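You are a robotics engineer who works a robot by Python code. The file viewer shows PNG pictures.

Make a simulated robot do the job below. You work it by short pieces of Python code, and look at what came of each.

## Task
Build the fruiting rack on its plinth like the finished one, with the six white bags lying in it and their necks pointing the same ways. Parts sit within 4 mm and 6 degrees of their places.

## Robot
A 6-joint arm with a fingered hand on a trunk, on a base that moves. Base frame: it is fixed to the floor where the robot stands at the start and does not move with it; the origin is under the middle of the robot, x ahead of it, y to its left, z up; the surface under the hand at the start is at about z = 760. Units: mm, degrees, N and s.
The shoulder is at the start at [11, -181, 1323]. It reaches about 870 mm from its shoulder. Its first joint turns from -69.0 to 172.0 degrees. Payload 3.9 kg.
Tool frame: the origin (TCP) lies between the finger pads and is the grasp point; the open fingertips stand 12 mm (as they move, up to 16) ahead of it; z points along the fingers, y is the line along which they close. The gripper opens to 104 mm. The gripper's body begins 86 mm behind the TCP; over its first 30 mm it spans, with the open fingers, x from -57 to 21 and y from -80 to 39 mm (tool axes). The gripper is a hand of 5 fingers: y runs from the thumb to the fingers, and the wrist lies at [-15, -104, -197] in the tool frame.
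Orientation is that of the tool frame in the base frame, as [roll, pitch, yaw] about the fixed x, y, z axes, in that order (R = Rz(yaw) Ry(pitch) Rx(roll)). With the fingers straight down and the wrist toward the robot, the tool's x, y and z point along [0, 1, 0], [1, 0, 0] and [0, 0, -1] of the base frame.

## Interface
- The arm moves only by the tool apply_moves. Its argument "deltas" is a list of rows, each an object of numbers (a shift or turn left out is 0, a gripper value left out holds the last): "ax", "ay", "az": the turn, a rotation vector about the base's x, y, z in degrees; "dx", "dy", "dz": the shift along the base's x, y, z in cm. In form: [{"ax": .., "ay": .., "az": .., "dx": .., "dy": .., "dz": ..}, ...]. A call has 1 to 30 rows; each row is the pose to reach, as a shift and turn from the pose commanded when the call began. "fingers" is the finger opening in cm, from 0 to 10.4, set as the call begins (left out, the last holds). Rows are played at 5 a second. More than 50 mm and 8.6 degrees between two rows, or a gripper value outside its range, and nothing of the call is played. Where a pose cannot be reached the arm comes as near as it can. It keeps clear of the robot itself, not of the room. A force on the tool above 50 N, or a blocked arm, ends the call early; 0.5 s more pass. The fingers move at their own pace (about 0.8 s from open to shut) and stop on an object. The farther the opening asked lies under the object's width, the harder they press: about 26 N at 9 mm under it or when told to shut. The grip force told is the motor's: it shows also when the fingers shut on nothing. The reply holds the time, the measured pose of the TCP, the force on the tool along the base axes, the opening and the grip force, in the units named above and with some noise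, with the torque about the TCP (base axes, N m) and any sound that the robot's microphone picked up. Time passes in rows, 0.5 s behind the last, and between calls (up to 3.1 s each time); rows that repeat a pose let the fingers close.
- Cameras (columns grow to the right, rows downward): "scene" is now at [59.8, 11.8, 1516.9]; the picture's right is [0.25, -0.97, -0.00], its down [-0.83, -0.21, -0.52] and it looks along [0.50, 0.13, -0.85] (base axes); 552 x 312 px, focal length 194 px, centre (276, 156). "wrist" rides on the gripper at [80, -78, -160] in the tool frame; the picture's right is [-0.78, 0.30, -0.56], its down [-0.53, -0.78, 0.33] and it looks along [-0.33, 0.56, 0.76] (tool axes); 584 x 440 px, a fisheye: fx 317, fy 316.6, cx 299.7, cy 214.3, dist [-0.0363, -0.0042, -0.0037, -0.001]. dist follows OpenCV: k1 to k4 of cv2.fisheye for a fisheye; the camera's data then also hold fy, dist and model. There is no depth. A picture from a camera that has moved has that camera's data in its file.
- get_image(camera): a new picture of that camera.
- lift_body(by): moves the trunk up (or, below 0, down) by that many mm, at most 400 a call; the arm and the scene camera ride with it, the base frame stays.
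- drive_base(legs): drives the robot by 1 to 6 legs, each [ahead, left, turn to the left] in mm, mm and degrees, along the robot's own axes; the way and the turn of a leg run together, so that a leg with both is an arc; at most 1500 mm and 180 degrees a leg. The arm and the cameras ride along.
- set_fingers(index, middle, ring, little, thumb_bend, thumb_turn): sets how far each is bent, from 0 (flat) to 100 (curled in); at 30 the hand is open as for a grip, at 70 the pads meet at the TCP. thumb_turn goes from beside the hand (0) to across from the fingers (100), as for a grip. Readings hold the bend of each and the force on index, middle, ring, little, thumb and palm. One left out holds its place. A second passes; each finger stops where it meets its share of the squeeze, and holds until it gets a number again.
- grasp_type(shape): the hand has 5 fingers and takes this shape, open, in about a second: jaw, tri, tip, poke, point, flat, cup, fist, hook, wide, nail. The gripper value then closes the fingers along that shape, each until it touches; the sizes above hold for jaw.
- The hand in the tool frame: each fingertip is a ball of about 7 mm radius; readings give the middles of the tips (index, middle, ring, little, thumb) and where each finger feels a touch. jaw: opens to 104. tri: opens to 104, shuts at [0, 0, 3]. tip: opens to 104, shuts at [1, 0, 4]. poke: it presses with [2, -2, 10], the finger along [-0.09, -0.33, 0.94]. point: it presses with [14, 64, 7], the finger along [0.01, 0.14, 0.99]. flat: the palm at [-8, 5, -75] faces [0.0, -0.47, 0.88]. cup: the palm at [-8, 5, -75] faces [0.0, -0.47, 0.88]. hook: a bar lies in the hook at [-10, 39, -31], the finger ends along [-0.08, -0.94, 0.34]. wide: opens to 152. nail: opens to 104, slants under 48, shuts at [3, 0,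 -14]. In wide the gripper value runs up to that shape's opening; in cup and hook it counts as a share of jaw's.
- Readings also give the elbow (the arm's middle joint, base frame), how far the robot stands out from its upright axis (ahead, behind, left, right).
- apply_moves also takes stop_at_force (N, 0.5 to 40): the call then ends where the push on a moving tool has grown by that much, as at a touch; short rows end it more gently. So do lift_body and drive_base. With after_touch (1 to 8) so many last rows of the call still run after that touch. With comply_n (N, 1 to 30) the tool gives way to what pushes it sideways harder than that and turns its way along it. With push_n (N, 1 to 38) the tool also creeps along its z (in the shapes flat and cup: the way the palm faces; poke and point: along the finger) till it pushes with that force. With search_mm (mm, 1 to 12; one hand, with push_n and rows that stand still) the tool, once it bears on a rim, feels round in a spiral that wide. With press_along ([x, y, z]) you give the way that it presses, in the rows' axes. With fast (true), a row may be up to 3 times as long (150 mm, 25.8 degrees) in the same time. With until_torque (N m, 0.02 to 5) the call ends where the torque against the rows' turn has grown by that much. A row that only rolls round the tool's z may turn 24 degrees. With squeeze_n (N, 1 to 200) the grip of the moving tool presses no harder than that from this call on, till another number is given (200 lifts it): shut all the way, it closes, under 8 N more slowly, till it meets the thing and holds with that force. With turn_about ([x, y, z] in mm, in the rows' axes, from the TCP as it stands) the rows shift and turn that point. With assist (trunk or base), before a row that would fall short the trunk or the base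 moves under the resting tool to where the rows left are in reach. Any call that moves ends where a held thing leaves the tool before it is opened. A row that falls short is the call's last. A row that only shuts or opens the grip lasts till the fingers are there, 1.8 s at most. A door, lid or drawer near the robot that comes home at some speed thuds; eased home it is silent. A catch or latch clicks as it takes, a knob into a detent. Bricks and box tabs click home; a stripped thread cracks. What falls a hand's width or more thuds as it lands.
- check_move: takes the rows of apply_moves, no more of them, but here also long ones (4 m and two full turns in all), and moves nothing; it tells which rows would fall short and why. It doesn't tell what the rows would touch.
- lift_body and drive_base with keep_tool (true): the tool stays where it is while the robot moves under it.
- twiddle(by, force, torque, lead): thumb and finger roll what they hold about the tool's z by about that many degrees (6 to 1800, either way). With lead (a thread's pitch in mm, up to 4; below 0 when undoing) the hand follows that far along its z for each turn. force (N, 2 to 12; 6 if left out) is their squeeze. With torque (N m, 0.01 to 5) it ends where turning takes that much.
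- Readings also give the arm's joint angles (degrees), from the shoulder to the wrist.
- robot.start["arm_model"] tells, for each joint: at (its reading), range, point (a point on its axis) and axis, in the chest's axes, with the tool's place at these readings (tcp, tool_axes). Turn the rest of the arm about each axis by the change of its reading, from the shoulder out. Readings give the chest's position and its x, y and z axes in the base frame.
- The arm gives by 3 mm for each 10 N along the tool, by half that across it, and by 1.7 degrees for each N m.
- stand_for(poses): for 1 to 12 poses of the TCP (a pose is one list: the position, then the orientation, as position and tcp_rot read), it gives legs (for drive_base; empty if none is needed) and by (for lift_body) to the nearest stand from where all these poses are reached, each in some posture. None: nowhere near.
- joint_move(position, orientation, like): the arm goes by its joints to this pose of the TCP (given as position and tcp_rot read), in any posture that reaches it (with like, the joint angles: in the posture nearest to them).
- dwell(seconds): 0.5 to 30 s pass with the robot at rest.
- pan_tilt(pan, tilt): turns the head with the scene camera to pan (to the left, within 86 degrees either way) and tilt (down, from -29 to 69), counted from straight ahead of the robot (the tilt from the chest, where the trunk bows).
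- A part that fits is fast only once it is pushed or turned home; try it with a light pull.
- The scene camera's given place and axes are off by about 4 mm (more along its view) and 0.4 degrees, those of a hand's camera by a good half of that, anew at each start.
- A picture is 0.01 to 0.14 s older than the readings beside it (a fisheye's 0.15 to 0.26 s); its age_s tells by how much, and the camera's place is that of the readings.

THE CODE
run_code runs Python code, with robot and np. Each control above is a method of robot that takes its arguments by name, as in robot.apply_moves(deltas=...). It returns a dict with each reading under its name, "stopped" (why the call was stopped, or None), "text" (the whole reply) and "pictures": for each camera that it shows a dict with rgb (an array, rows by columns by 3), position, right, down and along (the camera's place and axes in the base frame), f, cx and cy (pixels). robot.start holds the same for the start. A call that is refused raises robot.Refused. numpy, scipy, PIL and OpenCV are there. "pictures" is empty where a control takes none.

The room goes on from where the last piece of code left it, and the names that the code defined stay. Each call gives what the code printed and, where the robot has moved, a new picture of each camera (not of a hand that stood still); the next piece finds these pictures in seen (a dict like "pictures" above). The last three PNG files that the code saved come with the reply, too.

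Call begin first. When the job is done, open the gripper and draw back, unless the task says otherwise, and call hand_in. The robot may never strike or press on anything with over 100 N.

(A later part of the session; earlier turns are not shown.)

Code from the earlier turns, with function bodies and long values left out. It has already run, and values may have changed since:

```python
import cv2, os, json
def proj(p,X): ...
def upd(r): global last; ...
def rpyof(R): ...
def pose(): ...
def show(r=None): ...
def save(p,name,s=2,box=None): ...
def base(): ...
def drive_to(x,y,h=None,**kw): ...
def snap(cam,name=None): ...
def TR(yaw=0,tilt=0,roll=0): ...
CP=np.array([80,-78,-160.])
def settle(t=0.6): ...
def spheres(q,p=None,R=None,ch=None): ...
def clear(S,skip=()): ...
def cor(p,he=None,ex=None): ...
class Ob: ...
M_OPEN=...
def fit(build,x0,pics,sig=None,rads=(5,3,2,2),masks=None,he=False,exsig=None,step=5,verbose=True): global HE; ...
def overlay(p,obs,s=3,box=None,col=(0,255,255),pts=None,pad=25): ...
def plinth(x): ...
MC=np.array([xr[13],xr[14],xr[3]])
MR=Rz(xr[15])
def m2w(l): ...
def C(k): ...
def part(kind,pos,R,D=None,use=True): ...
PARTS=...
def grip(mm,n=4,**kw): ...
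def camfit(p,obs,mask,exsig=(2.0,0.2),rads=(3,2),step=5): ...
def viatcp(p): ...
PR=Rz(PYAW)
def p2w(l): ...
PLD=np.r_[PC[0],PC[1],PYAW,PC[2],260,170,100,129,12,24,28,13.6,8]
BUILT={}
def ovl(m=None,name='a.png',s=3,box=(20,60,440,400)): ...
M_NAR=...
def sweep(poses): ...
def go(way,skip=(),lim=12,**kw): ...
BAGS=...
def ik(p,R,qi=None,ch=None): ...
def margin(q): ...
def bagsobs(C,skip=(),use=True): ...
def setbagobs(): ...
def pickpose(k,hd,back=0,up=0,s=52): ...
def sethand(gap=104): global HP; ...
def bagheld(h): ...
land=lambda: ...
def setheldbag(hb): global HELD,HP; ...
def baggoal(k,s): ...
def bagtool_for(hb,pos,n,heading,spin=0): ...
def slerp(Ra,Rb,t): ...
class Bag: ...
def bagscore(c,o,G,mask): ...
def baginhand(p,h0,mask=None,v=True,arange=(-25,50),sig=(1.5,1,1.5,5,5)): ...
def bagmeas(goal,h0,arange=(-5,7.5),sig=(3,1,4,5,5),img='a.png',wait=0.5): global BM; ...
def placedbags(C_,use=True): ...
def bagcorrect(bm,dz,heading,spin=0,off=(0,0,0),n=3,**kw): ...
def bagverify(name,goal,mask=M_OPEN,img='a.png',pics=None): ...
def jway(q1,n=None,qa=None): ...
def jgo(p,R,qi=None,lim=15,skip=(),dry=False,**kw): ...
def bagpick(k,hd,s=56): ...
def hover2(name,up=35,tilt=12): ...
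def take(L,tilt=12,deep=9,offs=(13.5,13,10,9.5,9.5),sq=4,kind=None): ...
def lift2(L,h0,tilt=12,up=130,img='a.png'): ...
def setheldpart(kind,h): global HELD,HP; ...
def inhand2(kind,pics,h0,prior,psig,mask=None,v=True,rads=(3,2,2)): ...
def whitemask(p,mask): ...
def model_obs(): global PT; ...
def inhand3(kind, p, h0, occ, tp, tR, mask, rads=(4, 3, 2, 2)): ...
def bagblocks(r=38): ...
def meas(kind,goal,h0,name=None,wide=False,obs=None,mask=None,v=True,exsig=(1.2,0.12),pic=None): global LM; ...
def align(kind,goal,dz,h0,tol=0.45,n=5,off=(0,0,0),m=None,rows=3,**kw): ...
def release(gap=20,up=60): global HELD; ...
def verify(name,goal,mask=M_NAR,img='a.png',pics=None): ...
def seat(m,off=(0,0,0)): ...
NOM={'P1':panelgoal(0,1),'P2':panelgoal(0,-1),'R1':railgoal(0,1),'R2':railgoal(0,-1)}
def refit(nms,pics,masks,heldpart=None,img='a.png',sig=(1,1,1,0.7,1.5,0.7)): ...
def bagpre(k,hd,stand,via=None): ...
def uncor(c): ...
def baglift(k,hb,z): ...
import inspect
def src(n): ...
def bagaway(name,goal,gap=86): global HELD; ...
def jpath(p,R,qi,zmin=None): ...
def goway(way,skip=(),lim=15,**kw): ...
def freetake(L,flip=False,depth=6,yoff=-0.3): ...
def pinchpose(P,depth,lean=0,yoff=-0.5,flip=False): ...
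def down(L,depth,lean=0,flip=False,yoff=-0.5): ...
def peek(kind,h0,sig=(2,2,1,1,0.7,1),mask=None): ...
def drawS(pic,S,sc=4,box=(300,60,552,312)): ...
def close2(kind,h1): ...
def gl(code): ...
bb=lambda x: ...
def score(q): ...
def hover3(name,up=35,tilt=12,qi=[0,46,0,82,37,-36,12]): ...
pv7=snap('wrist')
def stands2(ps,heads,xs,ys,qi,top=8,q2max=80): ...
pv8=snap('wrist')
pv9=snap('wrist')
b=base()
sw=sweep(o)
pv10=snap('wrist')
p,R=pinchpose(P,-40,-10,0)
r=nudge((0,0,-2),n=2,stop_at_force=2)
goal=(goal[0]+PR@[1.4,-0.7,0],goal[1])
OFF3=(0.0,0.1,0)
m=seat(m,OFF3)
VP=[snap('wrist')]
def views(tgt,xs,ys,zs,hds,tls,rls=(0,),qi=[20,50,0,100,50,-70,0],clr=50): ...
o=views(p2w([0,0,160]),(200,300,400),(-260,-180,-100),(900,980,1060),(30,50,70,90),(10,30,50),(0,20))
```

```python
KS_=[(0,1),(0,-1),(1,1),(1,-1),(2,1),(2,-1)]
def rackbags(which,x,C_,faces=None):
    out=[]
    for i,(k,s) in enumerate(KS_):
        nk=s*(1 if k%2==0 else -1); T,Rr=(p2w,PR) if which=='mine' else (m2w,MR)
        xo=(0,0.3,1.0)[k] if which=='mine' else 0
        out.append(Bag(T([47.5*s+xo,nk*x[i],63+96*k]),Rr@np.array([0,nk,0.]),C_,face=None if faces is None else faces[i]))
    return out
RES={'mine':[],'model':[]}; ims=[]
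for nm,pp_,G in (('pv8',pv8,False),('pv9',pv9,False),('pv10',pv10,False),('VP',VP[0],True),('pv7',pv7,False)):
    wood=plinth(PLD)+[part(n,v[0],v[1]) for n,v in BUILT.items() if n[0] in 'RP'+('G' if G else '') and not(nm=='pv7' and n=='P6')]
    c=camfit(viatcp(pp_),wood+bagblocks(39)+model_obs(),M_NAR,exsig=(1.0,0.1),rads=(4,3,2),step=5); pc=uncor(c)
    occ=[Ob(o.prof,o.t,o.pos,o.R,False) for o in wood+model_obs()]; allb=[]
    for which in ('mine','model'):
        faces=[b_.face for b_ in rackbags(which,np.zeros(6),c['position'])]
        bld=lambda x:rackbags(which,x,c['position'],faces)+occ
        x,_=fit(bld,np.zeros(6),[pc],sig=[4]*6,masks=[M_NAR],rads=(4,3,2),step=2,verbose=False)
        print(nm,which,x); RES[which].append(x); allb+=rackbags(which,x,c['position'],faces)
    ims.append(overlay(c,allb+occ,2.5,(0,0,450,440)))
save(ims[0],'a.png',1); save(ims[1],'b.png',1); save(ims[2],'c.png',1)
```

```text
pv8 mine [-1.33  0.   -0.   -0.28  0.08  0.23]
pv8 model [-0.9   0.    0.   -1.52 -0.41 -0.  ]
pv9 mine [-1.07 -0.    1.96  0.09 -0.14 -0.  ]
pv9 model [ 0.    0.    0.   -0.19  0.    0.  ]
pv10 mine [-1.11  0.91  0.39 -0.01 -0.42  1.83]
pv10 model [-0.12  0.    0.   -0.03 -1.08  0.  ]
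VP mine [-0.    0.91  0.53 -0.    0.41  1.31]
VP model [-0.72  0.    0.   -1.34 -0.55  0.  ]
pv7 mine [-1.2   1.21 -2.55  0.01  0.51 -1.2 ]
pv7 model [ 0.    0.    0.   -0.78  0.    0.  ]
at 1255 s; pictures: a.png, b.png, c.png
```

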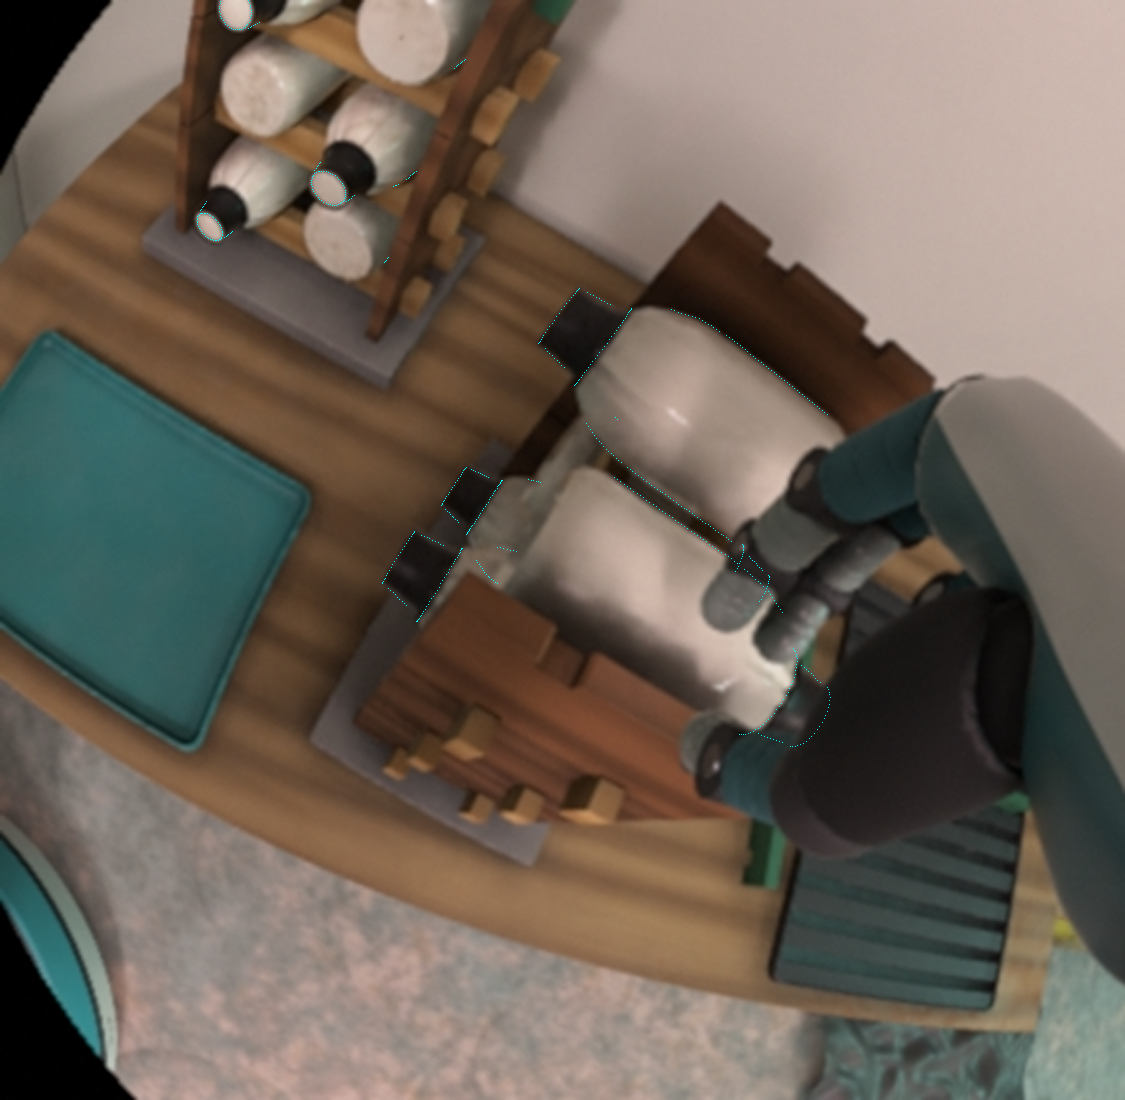

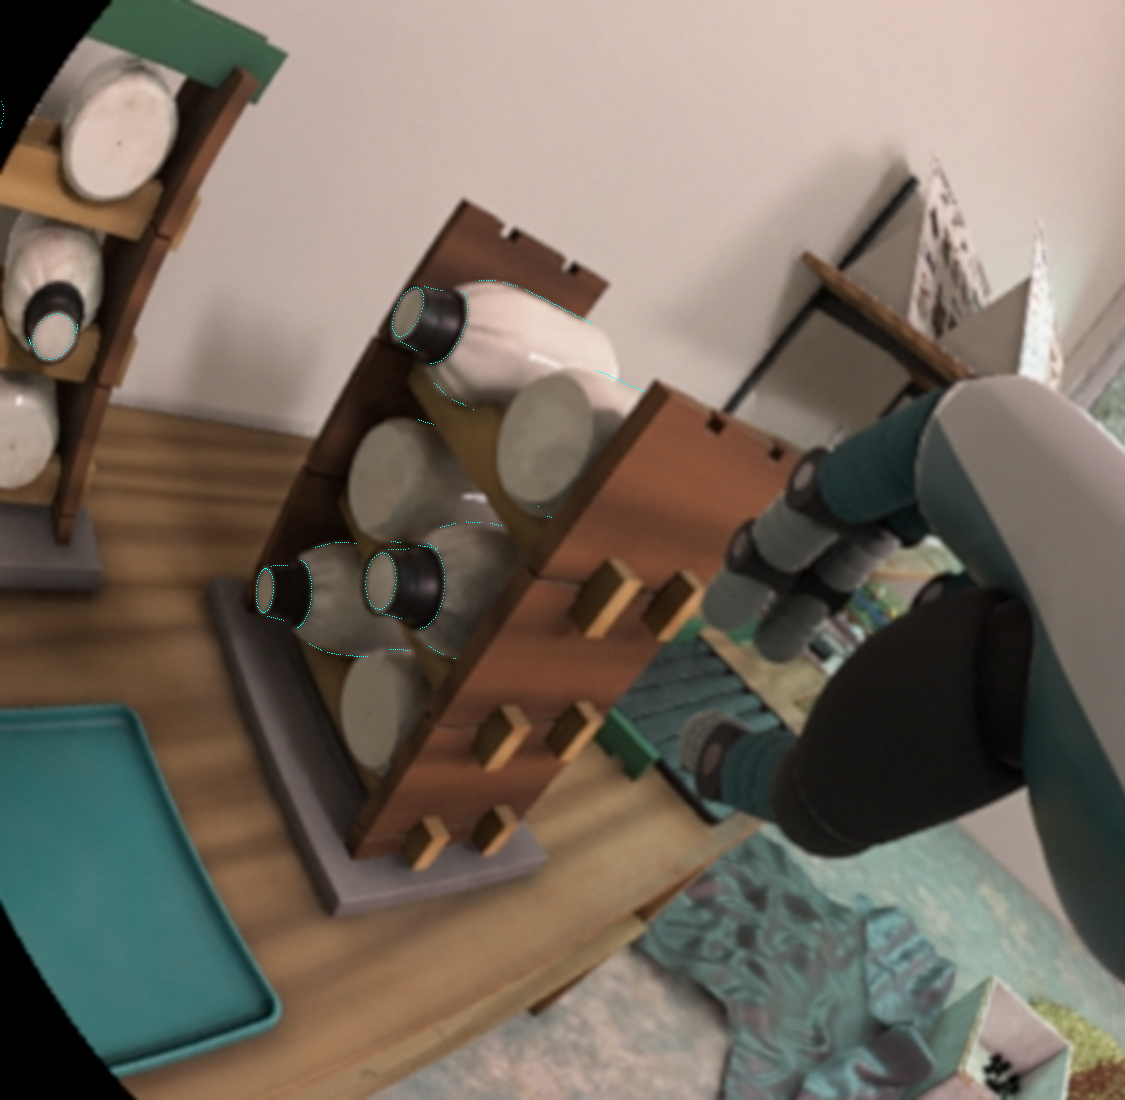

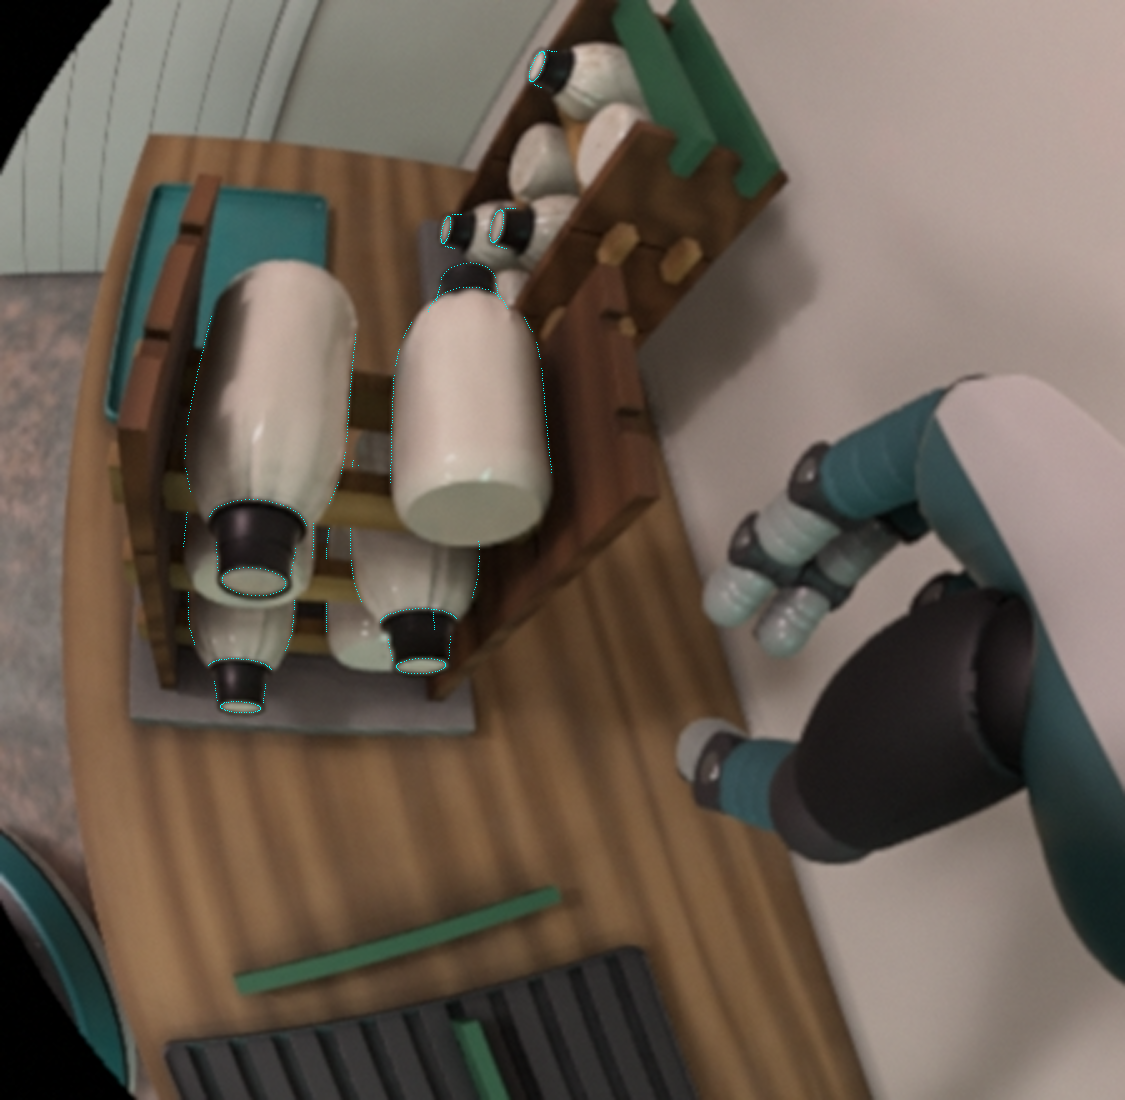

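```python
p,R=pose(); go((p+[-10,-130,15],R),lim=20)
grip(104,4); sethand(104)
b=base(); o=[(-420,-230,b[2])]; sw=sweep(o); print({k:v for k,v in sw.items() if v[0]<120}); assert min(v[0] for v in sw.values())>30
r=drive_to(-420,-230); print(r['stopped']); settle(2); show()
pf=snap('wrist'); ps_=snap('scene')
wood=plinth(PLD)+[part(n,v[0],v[1]) for n,v in BUILT.items() if n[0] in 'RPG']
c=camfit(viatcp(pf),wood+bagblocks(39)+model_obs(),M_OPEN,exsig=(1.0,0.1),rads=(4,3,2),step=5)
save(overlay(c,wood+rackbags('mine',np.zeros(6),c['position'])+model_obs(),2.2,(0,0,584,440)),'a.png',1)
save(cv2.resize(ps_['rgb'][40:260,280:552],None,fx=4,fy=4,interpolation=cv2.INTER_CUBIC),'b.png',1)
print(sorted(BUILT),PARTS,BAGS)
```

```text
plan [ 380.  -71. 1188.] q [ 12.  93.   0.  91. 107. -77. -33.] ikerr 61 {'builtG': (52, 0)} would fall short: row 1, 2, 3, 4 (row 1: the arm can't take that pose from this posture; short by 8.0 mm and 0.0 degrees; the last pose is in reach with the trunk moved by -200.0 mm; with assist the robot looks for a place from which the rows are in reach)
Traceback (most recent call last):
  File "code232", line 1, in <module>
    p,R=pose(); go((p+[-10,-130,15],R),lim=20)
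                ~~^^^^^^^^^^^^^^^^^^^^^^^^^^^^
  File "code58", line 29, in go
    w,em,t=plan(way,skip=skip); assert min(v[0] for v in w.values())>lim and t.startswith('every'),'no go'
                                       ^^^^^^^^^^^^^^^^^^^^^^^^^^^^^^^^^^^^^^^^^^^^^^^^^^^^^^^^^^^
AssertionError: no go
at 1255 s; pictures: scene, wrist
```

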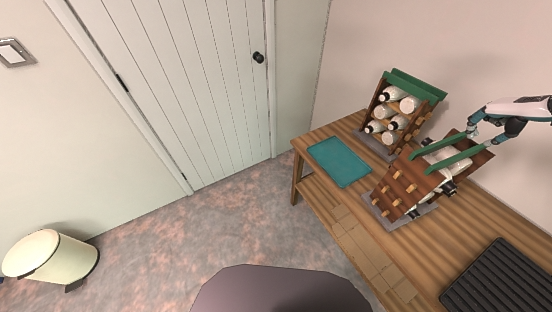

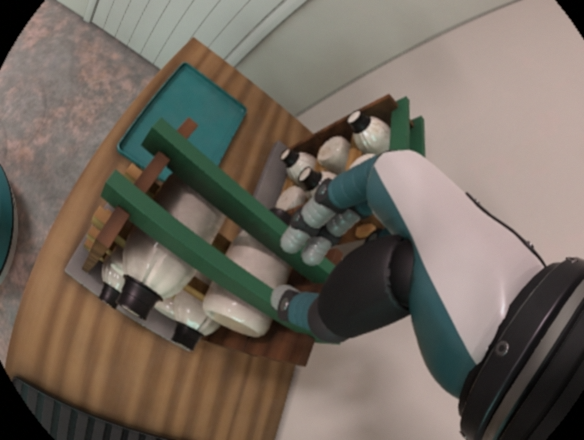

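```python
b=base(); o=[(-420,-310,b[2])]; sw=sweep(o); print({k:v for k,v in sw.items() if v[0]<120}); assert min(v[0] for v in sw.values())>30
r=drive_to(-420,-310); print(r['stopped']); grip(104,5); sethand(104); settle(2); show()
pf=snap('wrist'); ps_=snap('scene')
wood=plinth(PLD)+[part(n,v[0],v[1]) for n,v in BUILT.items() if n[0] in 'RPG']
c=camfit(viatcp(pf),wood+bagblocks(39)+model_obs(),M_OPEN,exsig=(1.0,0.1),rads=(4,3,2),step=5)
save(overlay(c,wood+rackbags('mine',np.zeros(6),c['position'])+model_obs(),2.2,(0,0,584,440)),'a.png',1)
save(cv2.resize(ps_['rgb'][30:230,260:520],None,fx=4,fy=4,interpolation=cv2.INTER_CUBIC),'b.png',1)
print(sorted(BUILT),PARTS,BAGS)
```

```text
{'builtB2': (86, 0), 'builtP2': (66, 0), 'builtG': (48, 0)}
DRIVE STOP clock: 1260.9
position: [239.3, -99.7, 1173.9]
tcp_rot: [-179.0, 9.4, -177.8]
force: [0.5, 0.2, -0.6]
torque: [0.01, -0.02, 0.0]
finger_gap: 20.4
finger_force: 0.1
shape: tri
bend: [63.0, 62.0, 95.0, 96.0, 62.0, 100.0]
finger forces: [0.1, 0.0, 0.0, 0.0, 0.0, 0.0]
fingertips: [[8.5, 16.9, 4.1], [-8.8, 17.8, 4.1], [-25.4, -7.3, -55.8], [-35.9, -7.2, -61.9], [0.4, -18.3, 3.4]]
joint angles: [26.9, 66.6, 0.0, 101.3, 74.9, -84.0, -19.7]
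elbow: [67.3, -432.0, 1231.0]
trunk travel left (down, up): [-436.0, 21.0]
robot x, y, heading: [-414.2, -301.6, 62.8]
stands out: [528.0, 324.0, 284.0, 567.0]
chest position: [-420.6, -329.1, 1333.8]
chest axes: [[0.4531, 0.8915, -0.0022], [-0.8915, 0.4531, 0.0041], [0.0047, 0.0001, 1.0]]
head pan, tilt: [4.9, 50.1]
stops so far: 1
stopped in leg 1: the robot was blocked (the scanner: something stands in the base's way); the commanded pose is now the measured one
stopped in leg 1: the robot was blocked (the scanner: something stands in the base's way); the commanded pose is now the measured one
t 1268.9 pos [239.4, -99.7, 1173.9] rot [-179.0, 9.4, -177.8] F [0.3, -0.4, -0.1] T [0.0, 0.02, 0.02] gap 98.0 ff 0.1 [0.1, 0.1, 0.1, 0.0, 0.0, 0.0] stop None
   q [26.9, 66.6, 0.0, 101.3, 74.9, -84.0, -19.7] elbow [67.3, -432.0, 1231.0] base [-414.2, -301.6, 62.8] trunk [-436.0, 21.0]
['B1', 'B2', 'B3', 'B4', 'B5', 'B6', 'G1', 'G2', 'P1', 'P2', 'P3', 'P4', 'P5', 'P6', 'R1', 'R2', 'R3', 'R4', 'R5', 'R6'] {} {}
at 1269 s; pictures: scene, wrist, a.png, b.png
```

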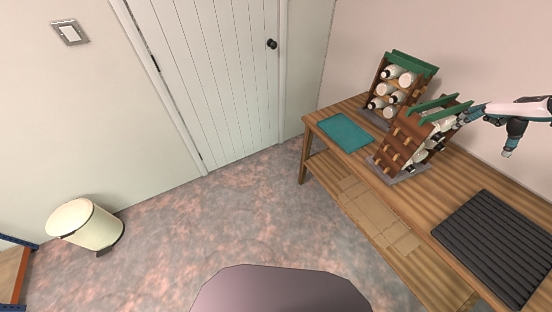

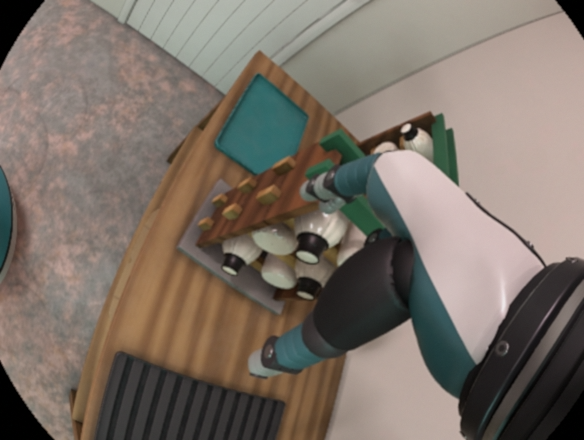

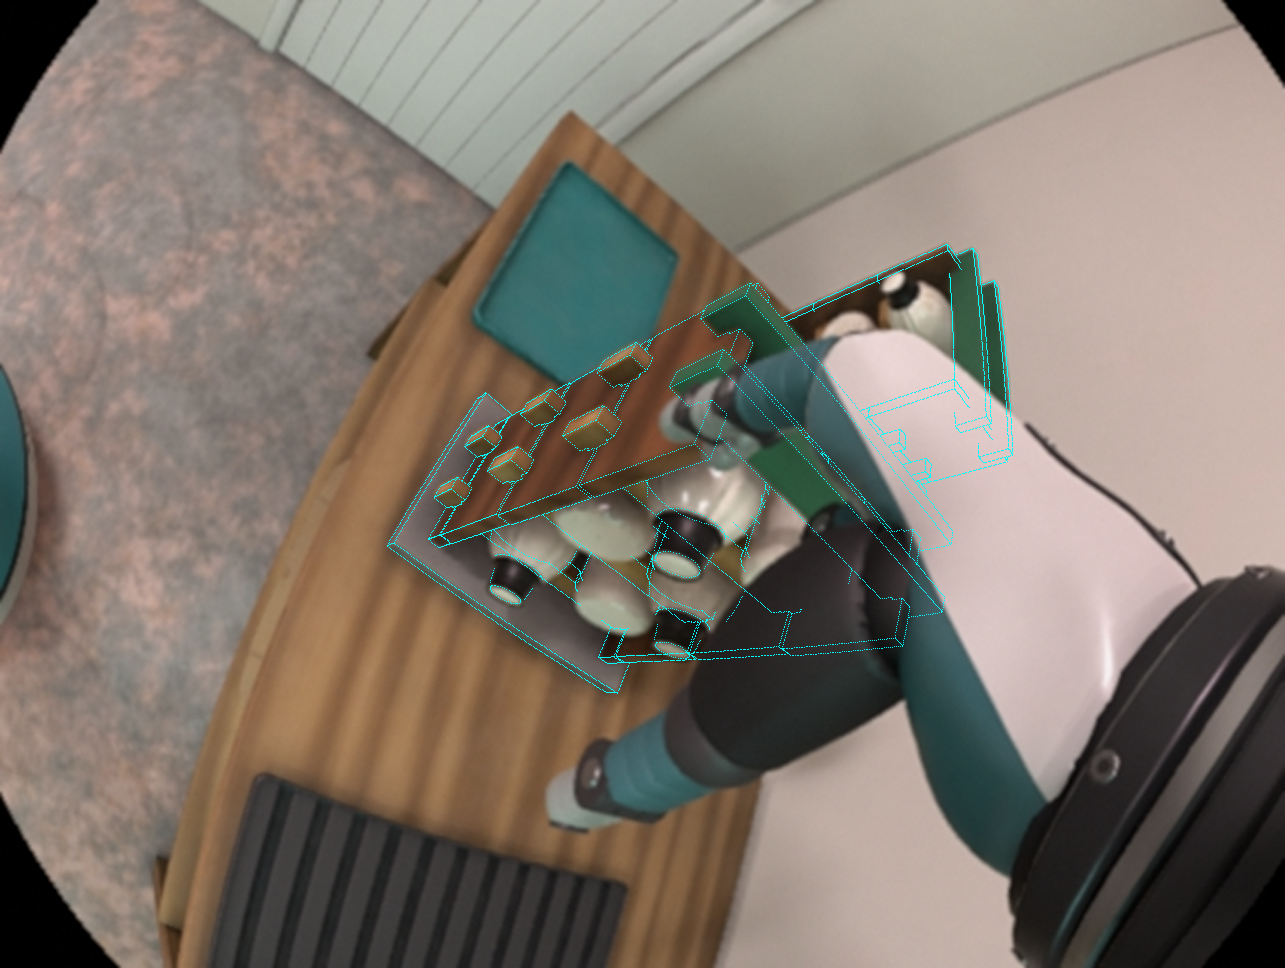

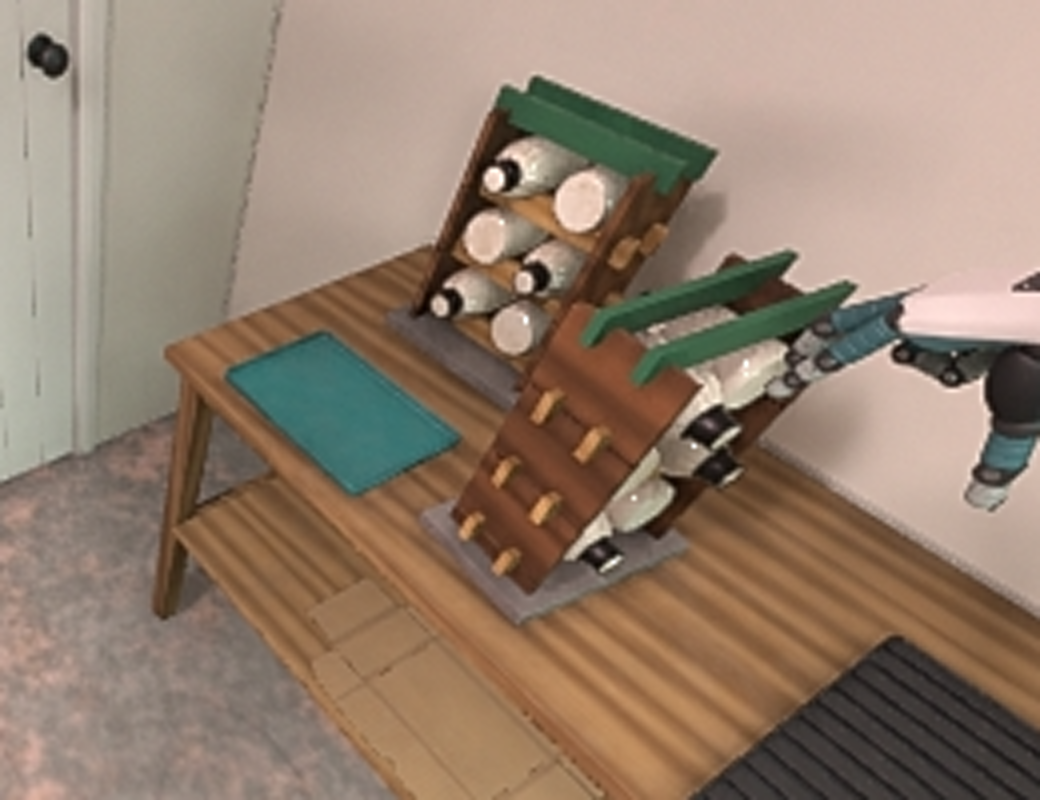

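```python
b=base(); o=[(-400,-200,b[2]),(-400,-200,150)]; sw=sweep(o); print({k:v for k,v in sw.items() if v[0]<150}); assert min(v[0] for v in sw.values())>35
r=drive_to(-400,-200,150); print(r['stopped'],base())
upd(robot.pan_tilt(pan=80,tilt=55)); settle(0.5); pk=snap('scene')
im=cv2.resize(pk['rgb'],None,fx=2,fy=2,interpolation=cv2.INTER_CUBIC).copy()
th=np.linspace(0,2*np.pi,60); ring=np.c_[-414+260*np.cos(th),-302+260*np.sin(th),np.zeros(60)]
for u_,v_ in proj(cor(pk),ring): cv2.circle(im,(int(u_*2),int(v_*2)),1,(0,255,255),-1)
save(im,'a.png',1)
```

```text
{'builtR2': (146, 0), 'builtB2': (98, 1), 'builtP2': (72, 1), 'builtG': (51, 1)}
None [-399.6 -197.   150. ]
at 1276 s; pictures: scene, wrist, a.png
```

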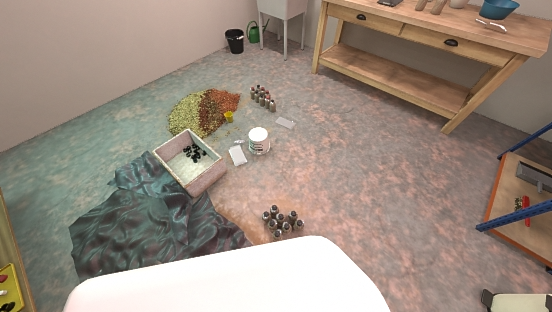

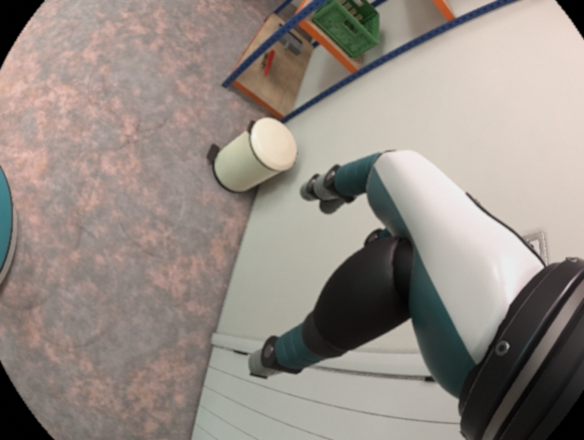

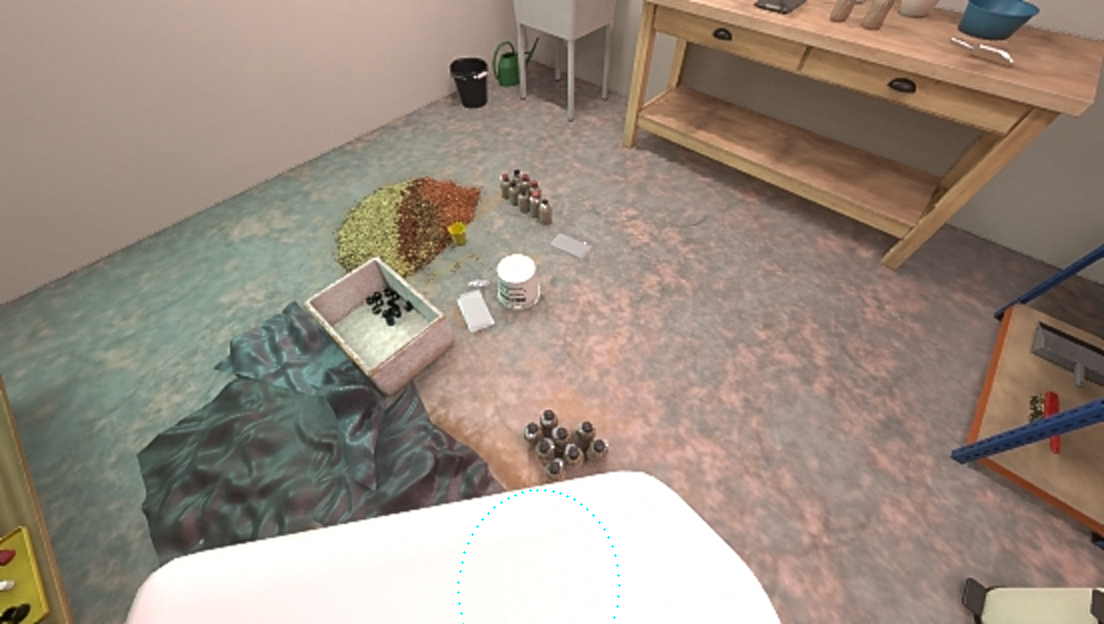

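```python
save(cv2.resize(pk['rgb'][185:250,240:330],None,fx=9,fy=9,interpolation=cv2.INTER_CUBIC),'a.png',1)
upd(robot.pan_tilt(pan=-86,tilt=32)); settle(3); pk2=snap('scene'); show()
save(cv2.resize(pk2['rgb'][60:260,330:552],None,fx=5,fy=5,interpolation=cv2.INTER_CUBIC),'b.png',1)
```

```text
t 1282.4 pos [-562.2, 461.9, 1173.4] rot [-178.9, 9.4, -90.9] F [-0.3, 0.7, -0.4] T [0.02, -0.01, 0.0] gap 98.0 ff 0.0 [0.0, 0.0, 0.1, 0.0, 0.1, 0.0] stop None
   q [26.9, 66.6, 0.0, 101.3, 74.9, -84.0, -19.7] elbow [-238.8, 267.0, 1228.5] base [-399.6, -197.0, 149.9] trunk [-436.0, 21.0]
at 1282 s; pictures: scene, wrist, a.png, b.png
```

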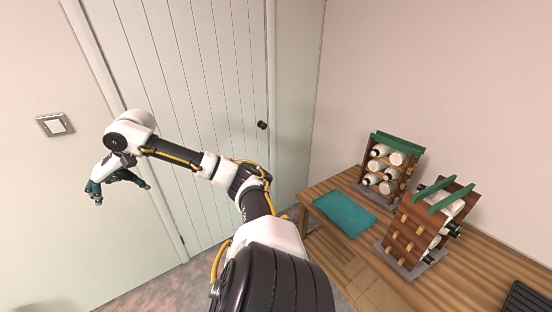

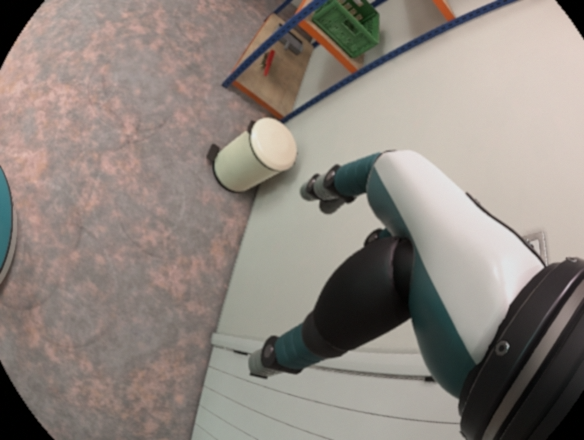

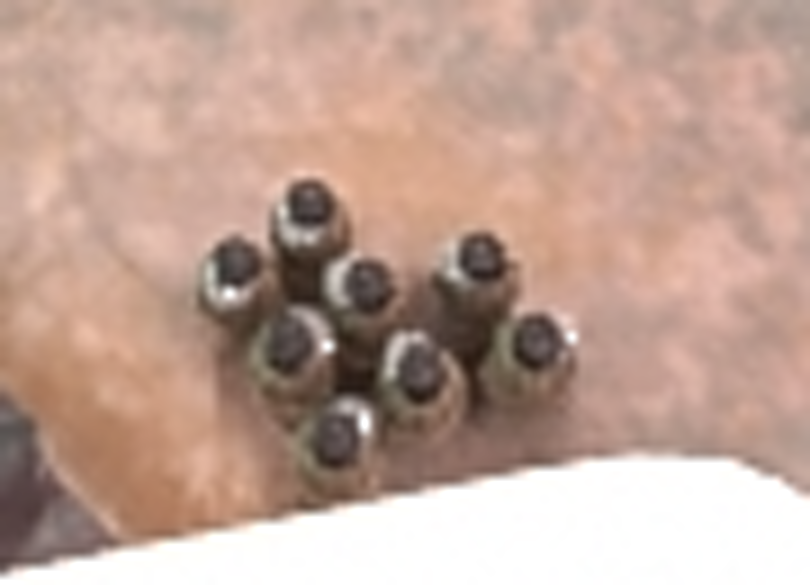

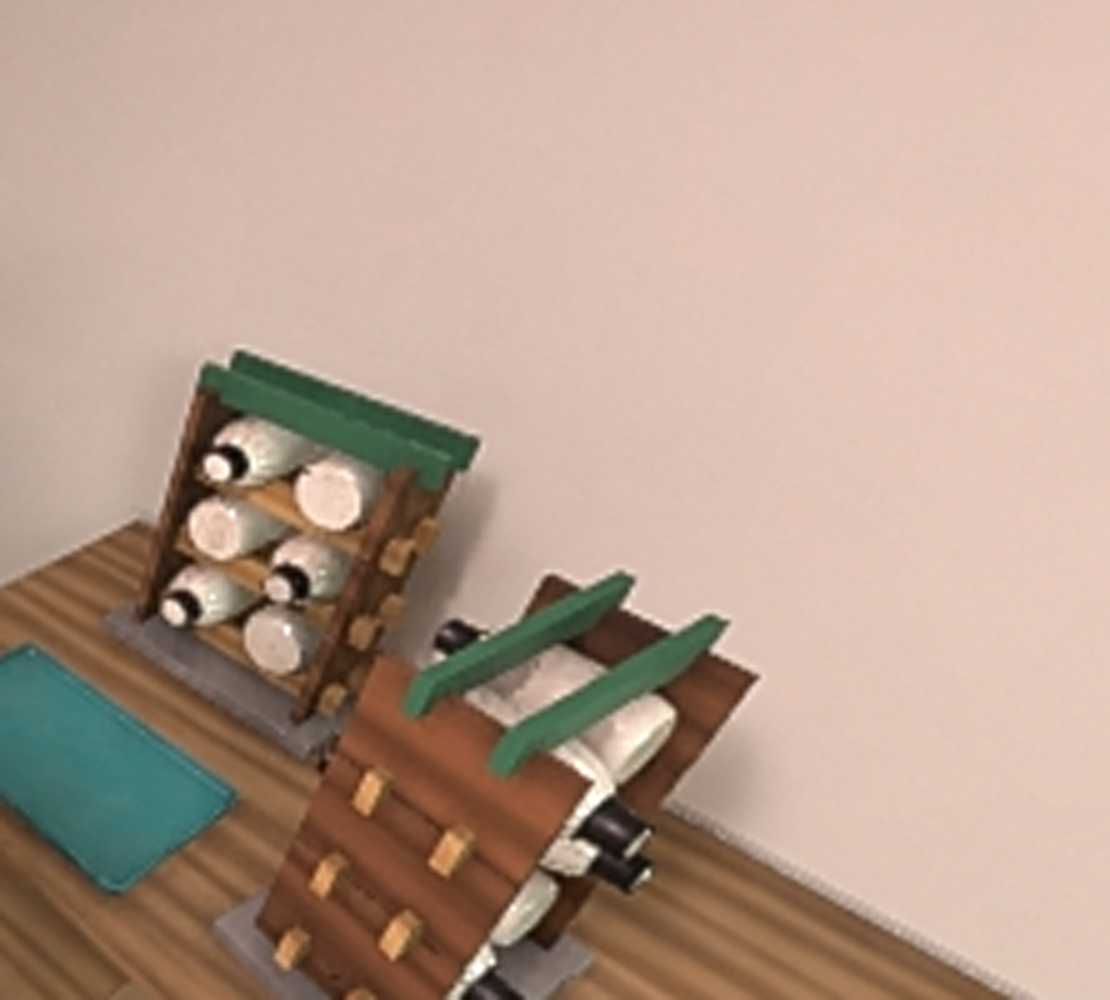

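Request:
hand_in()

```text
Handed in.
```

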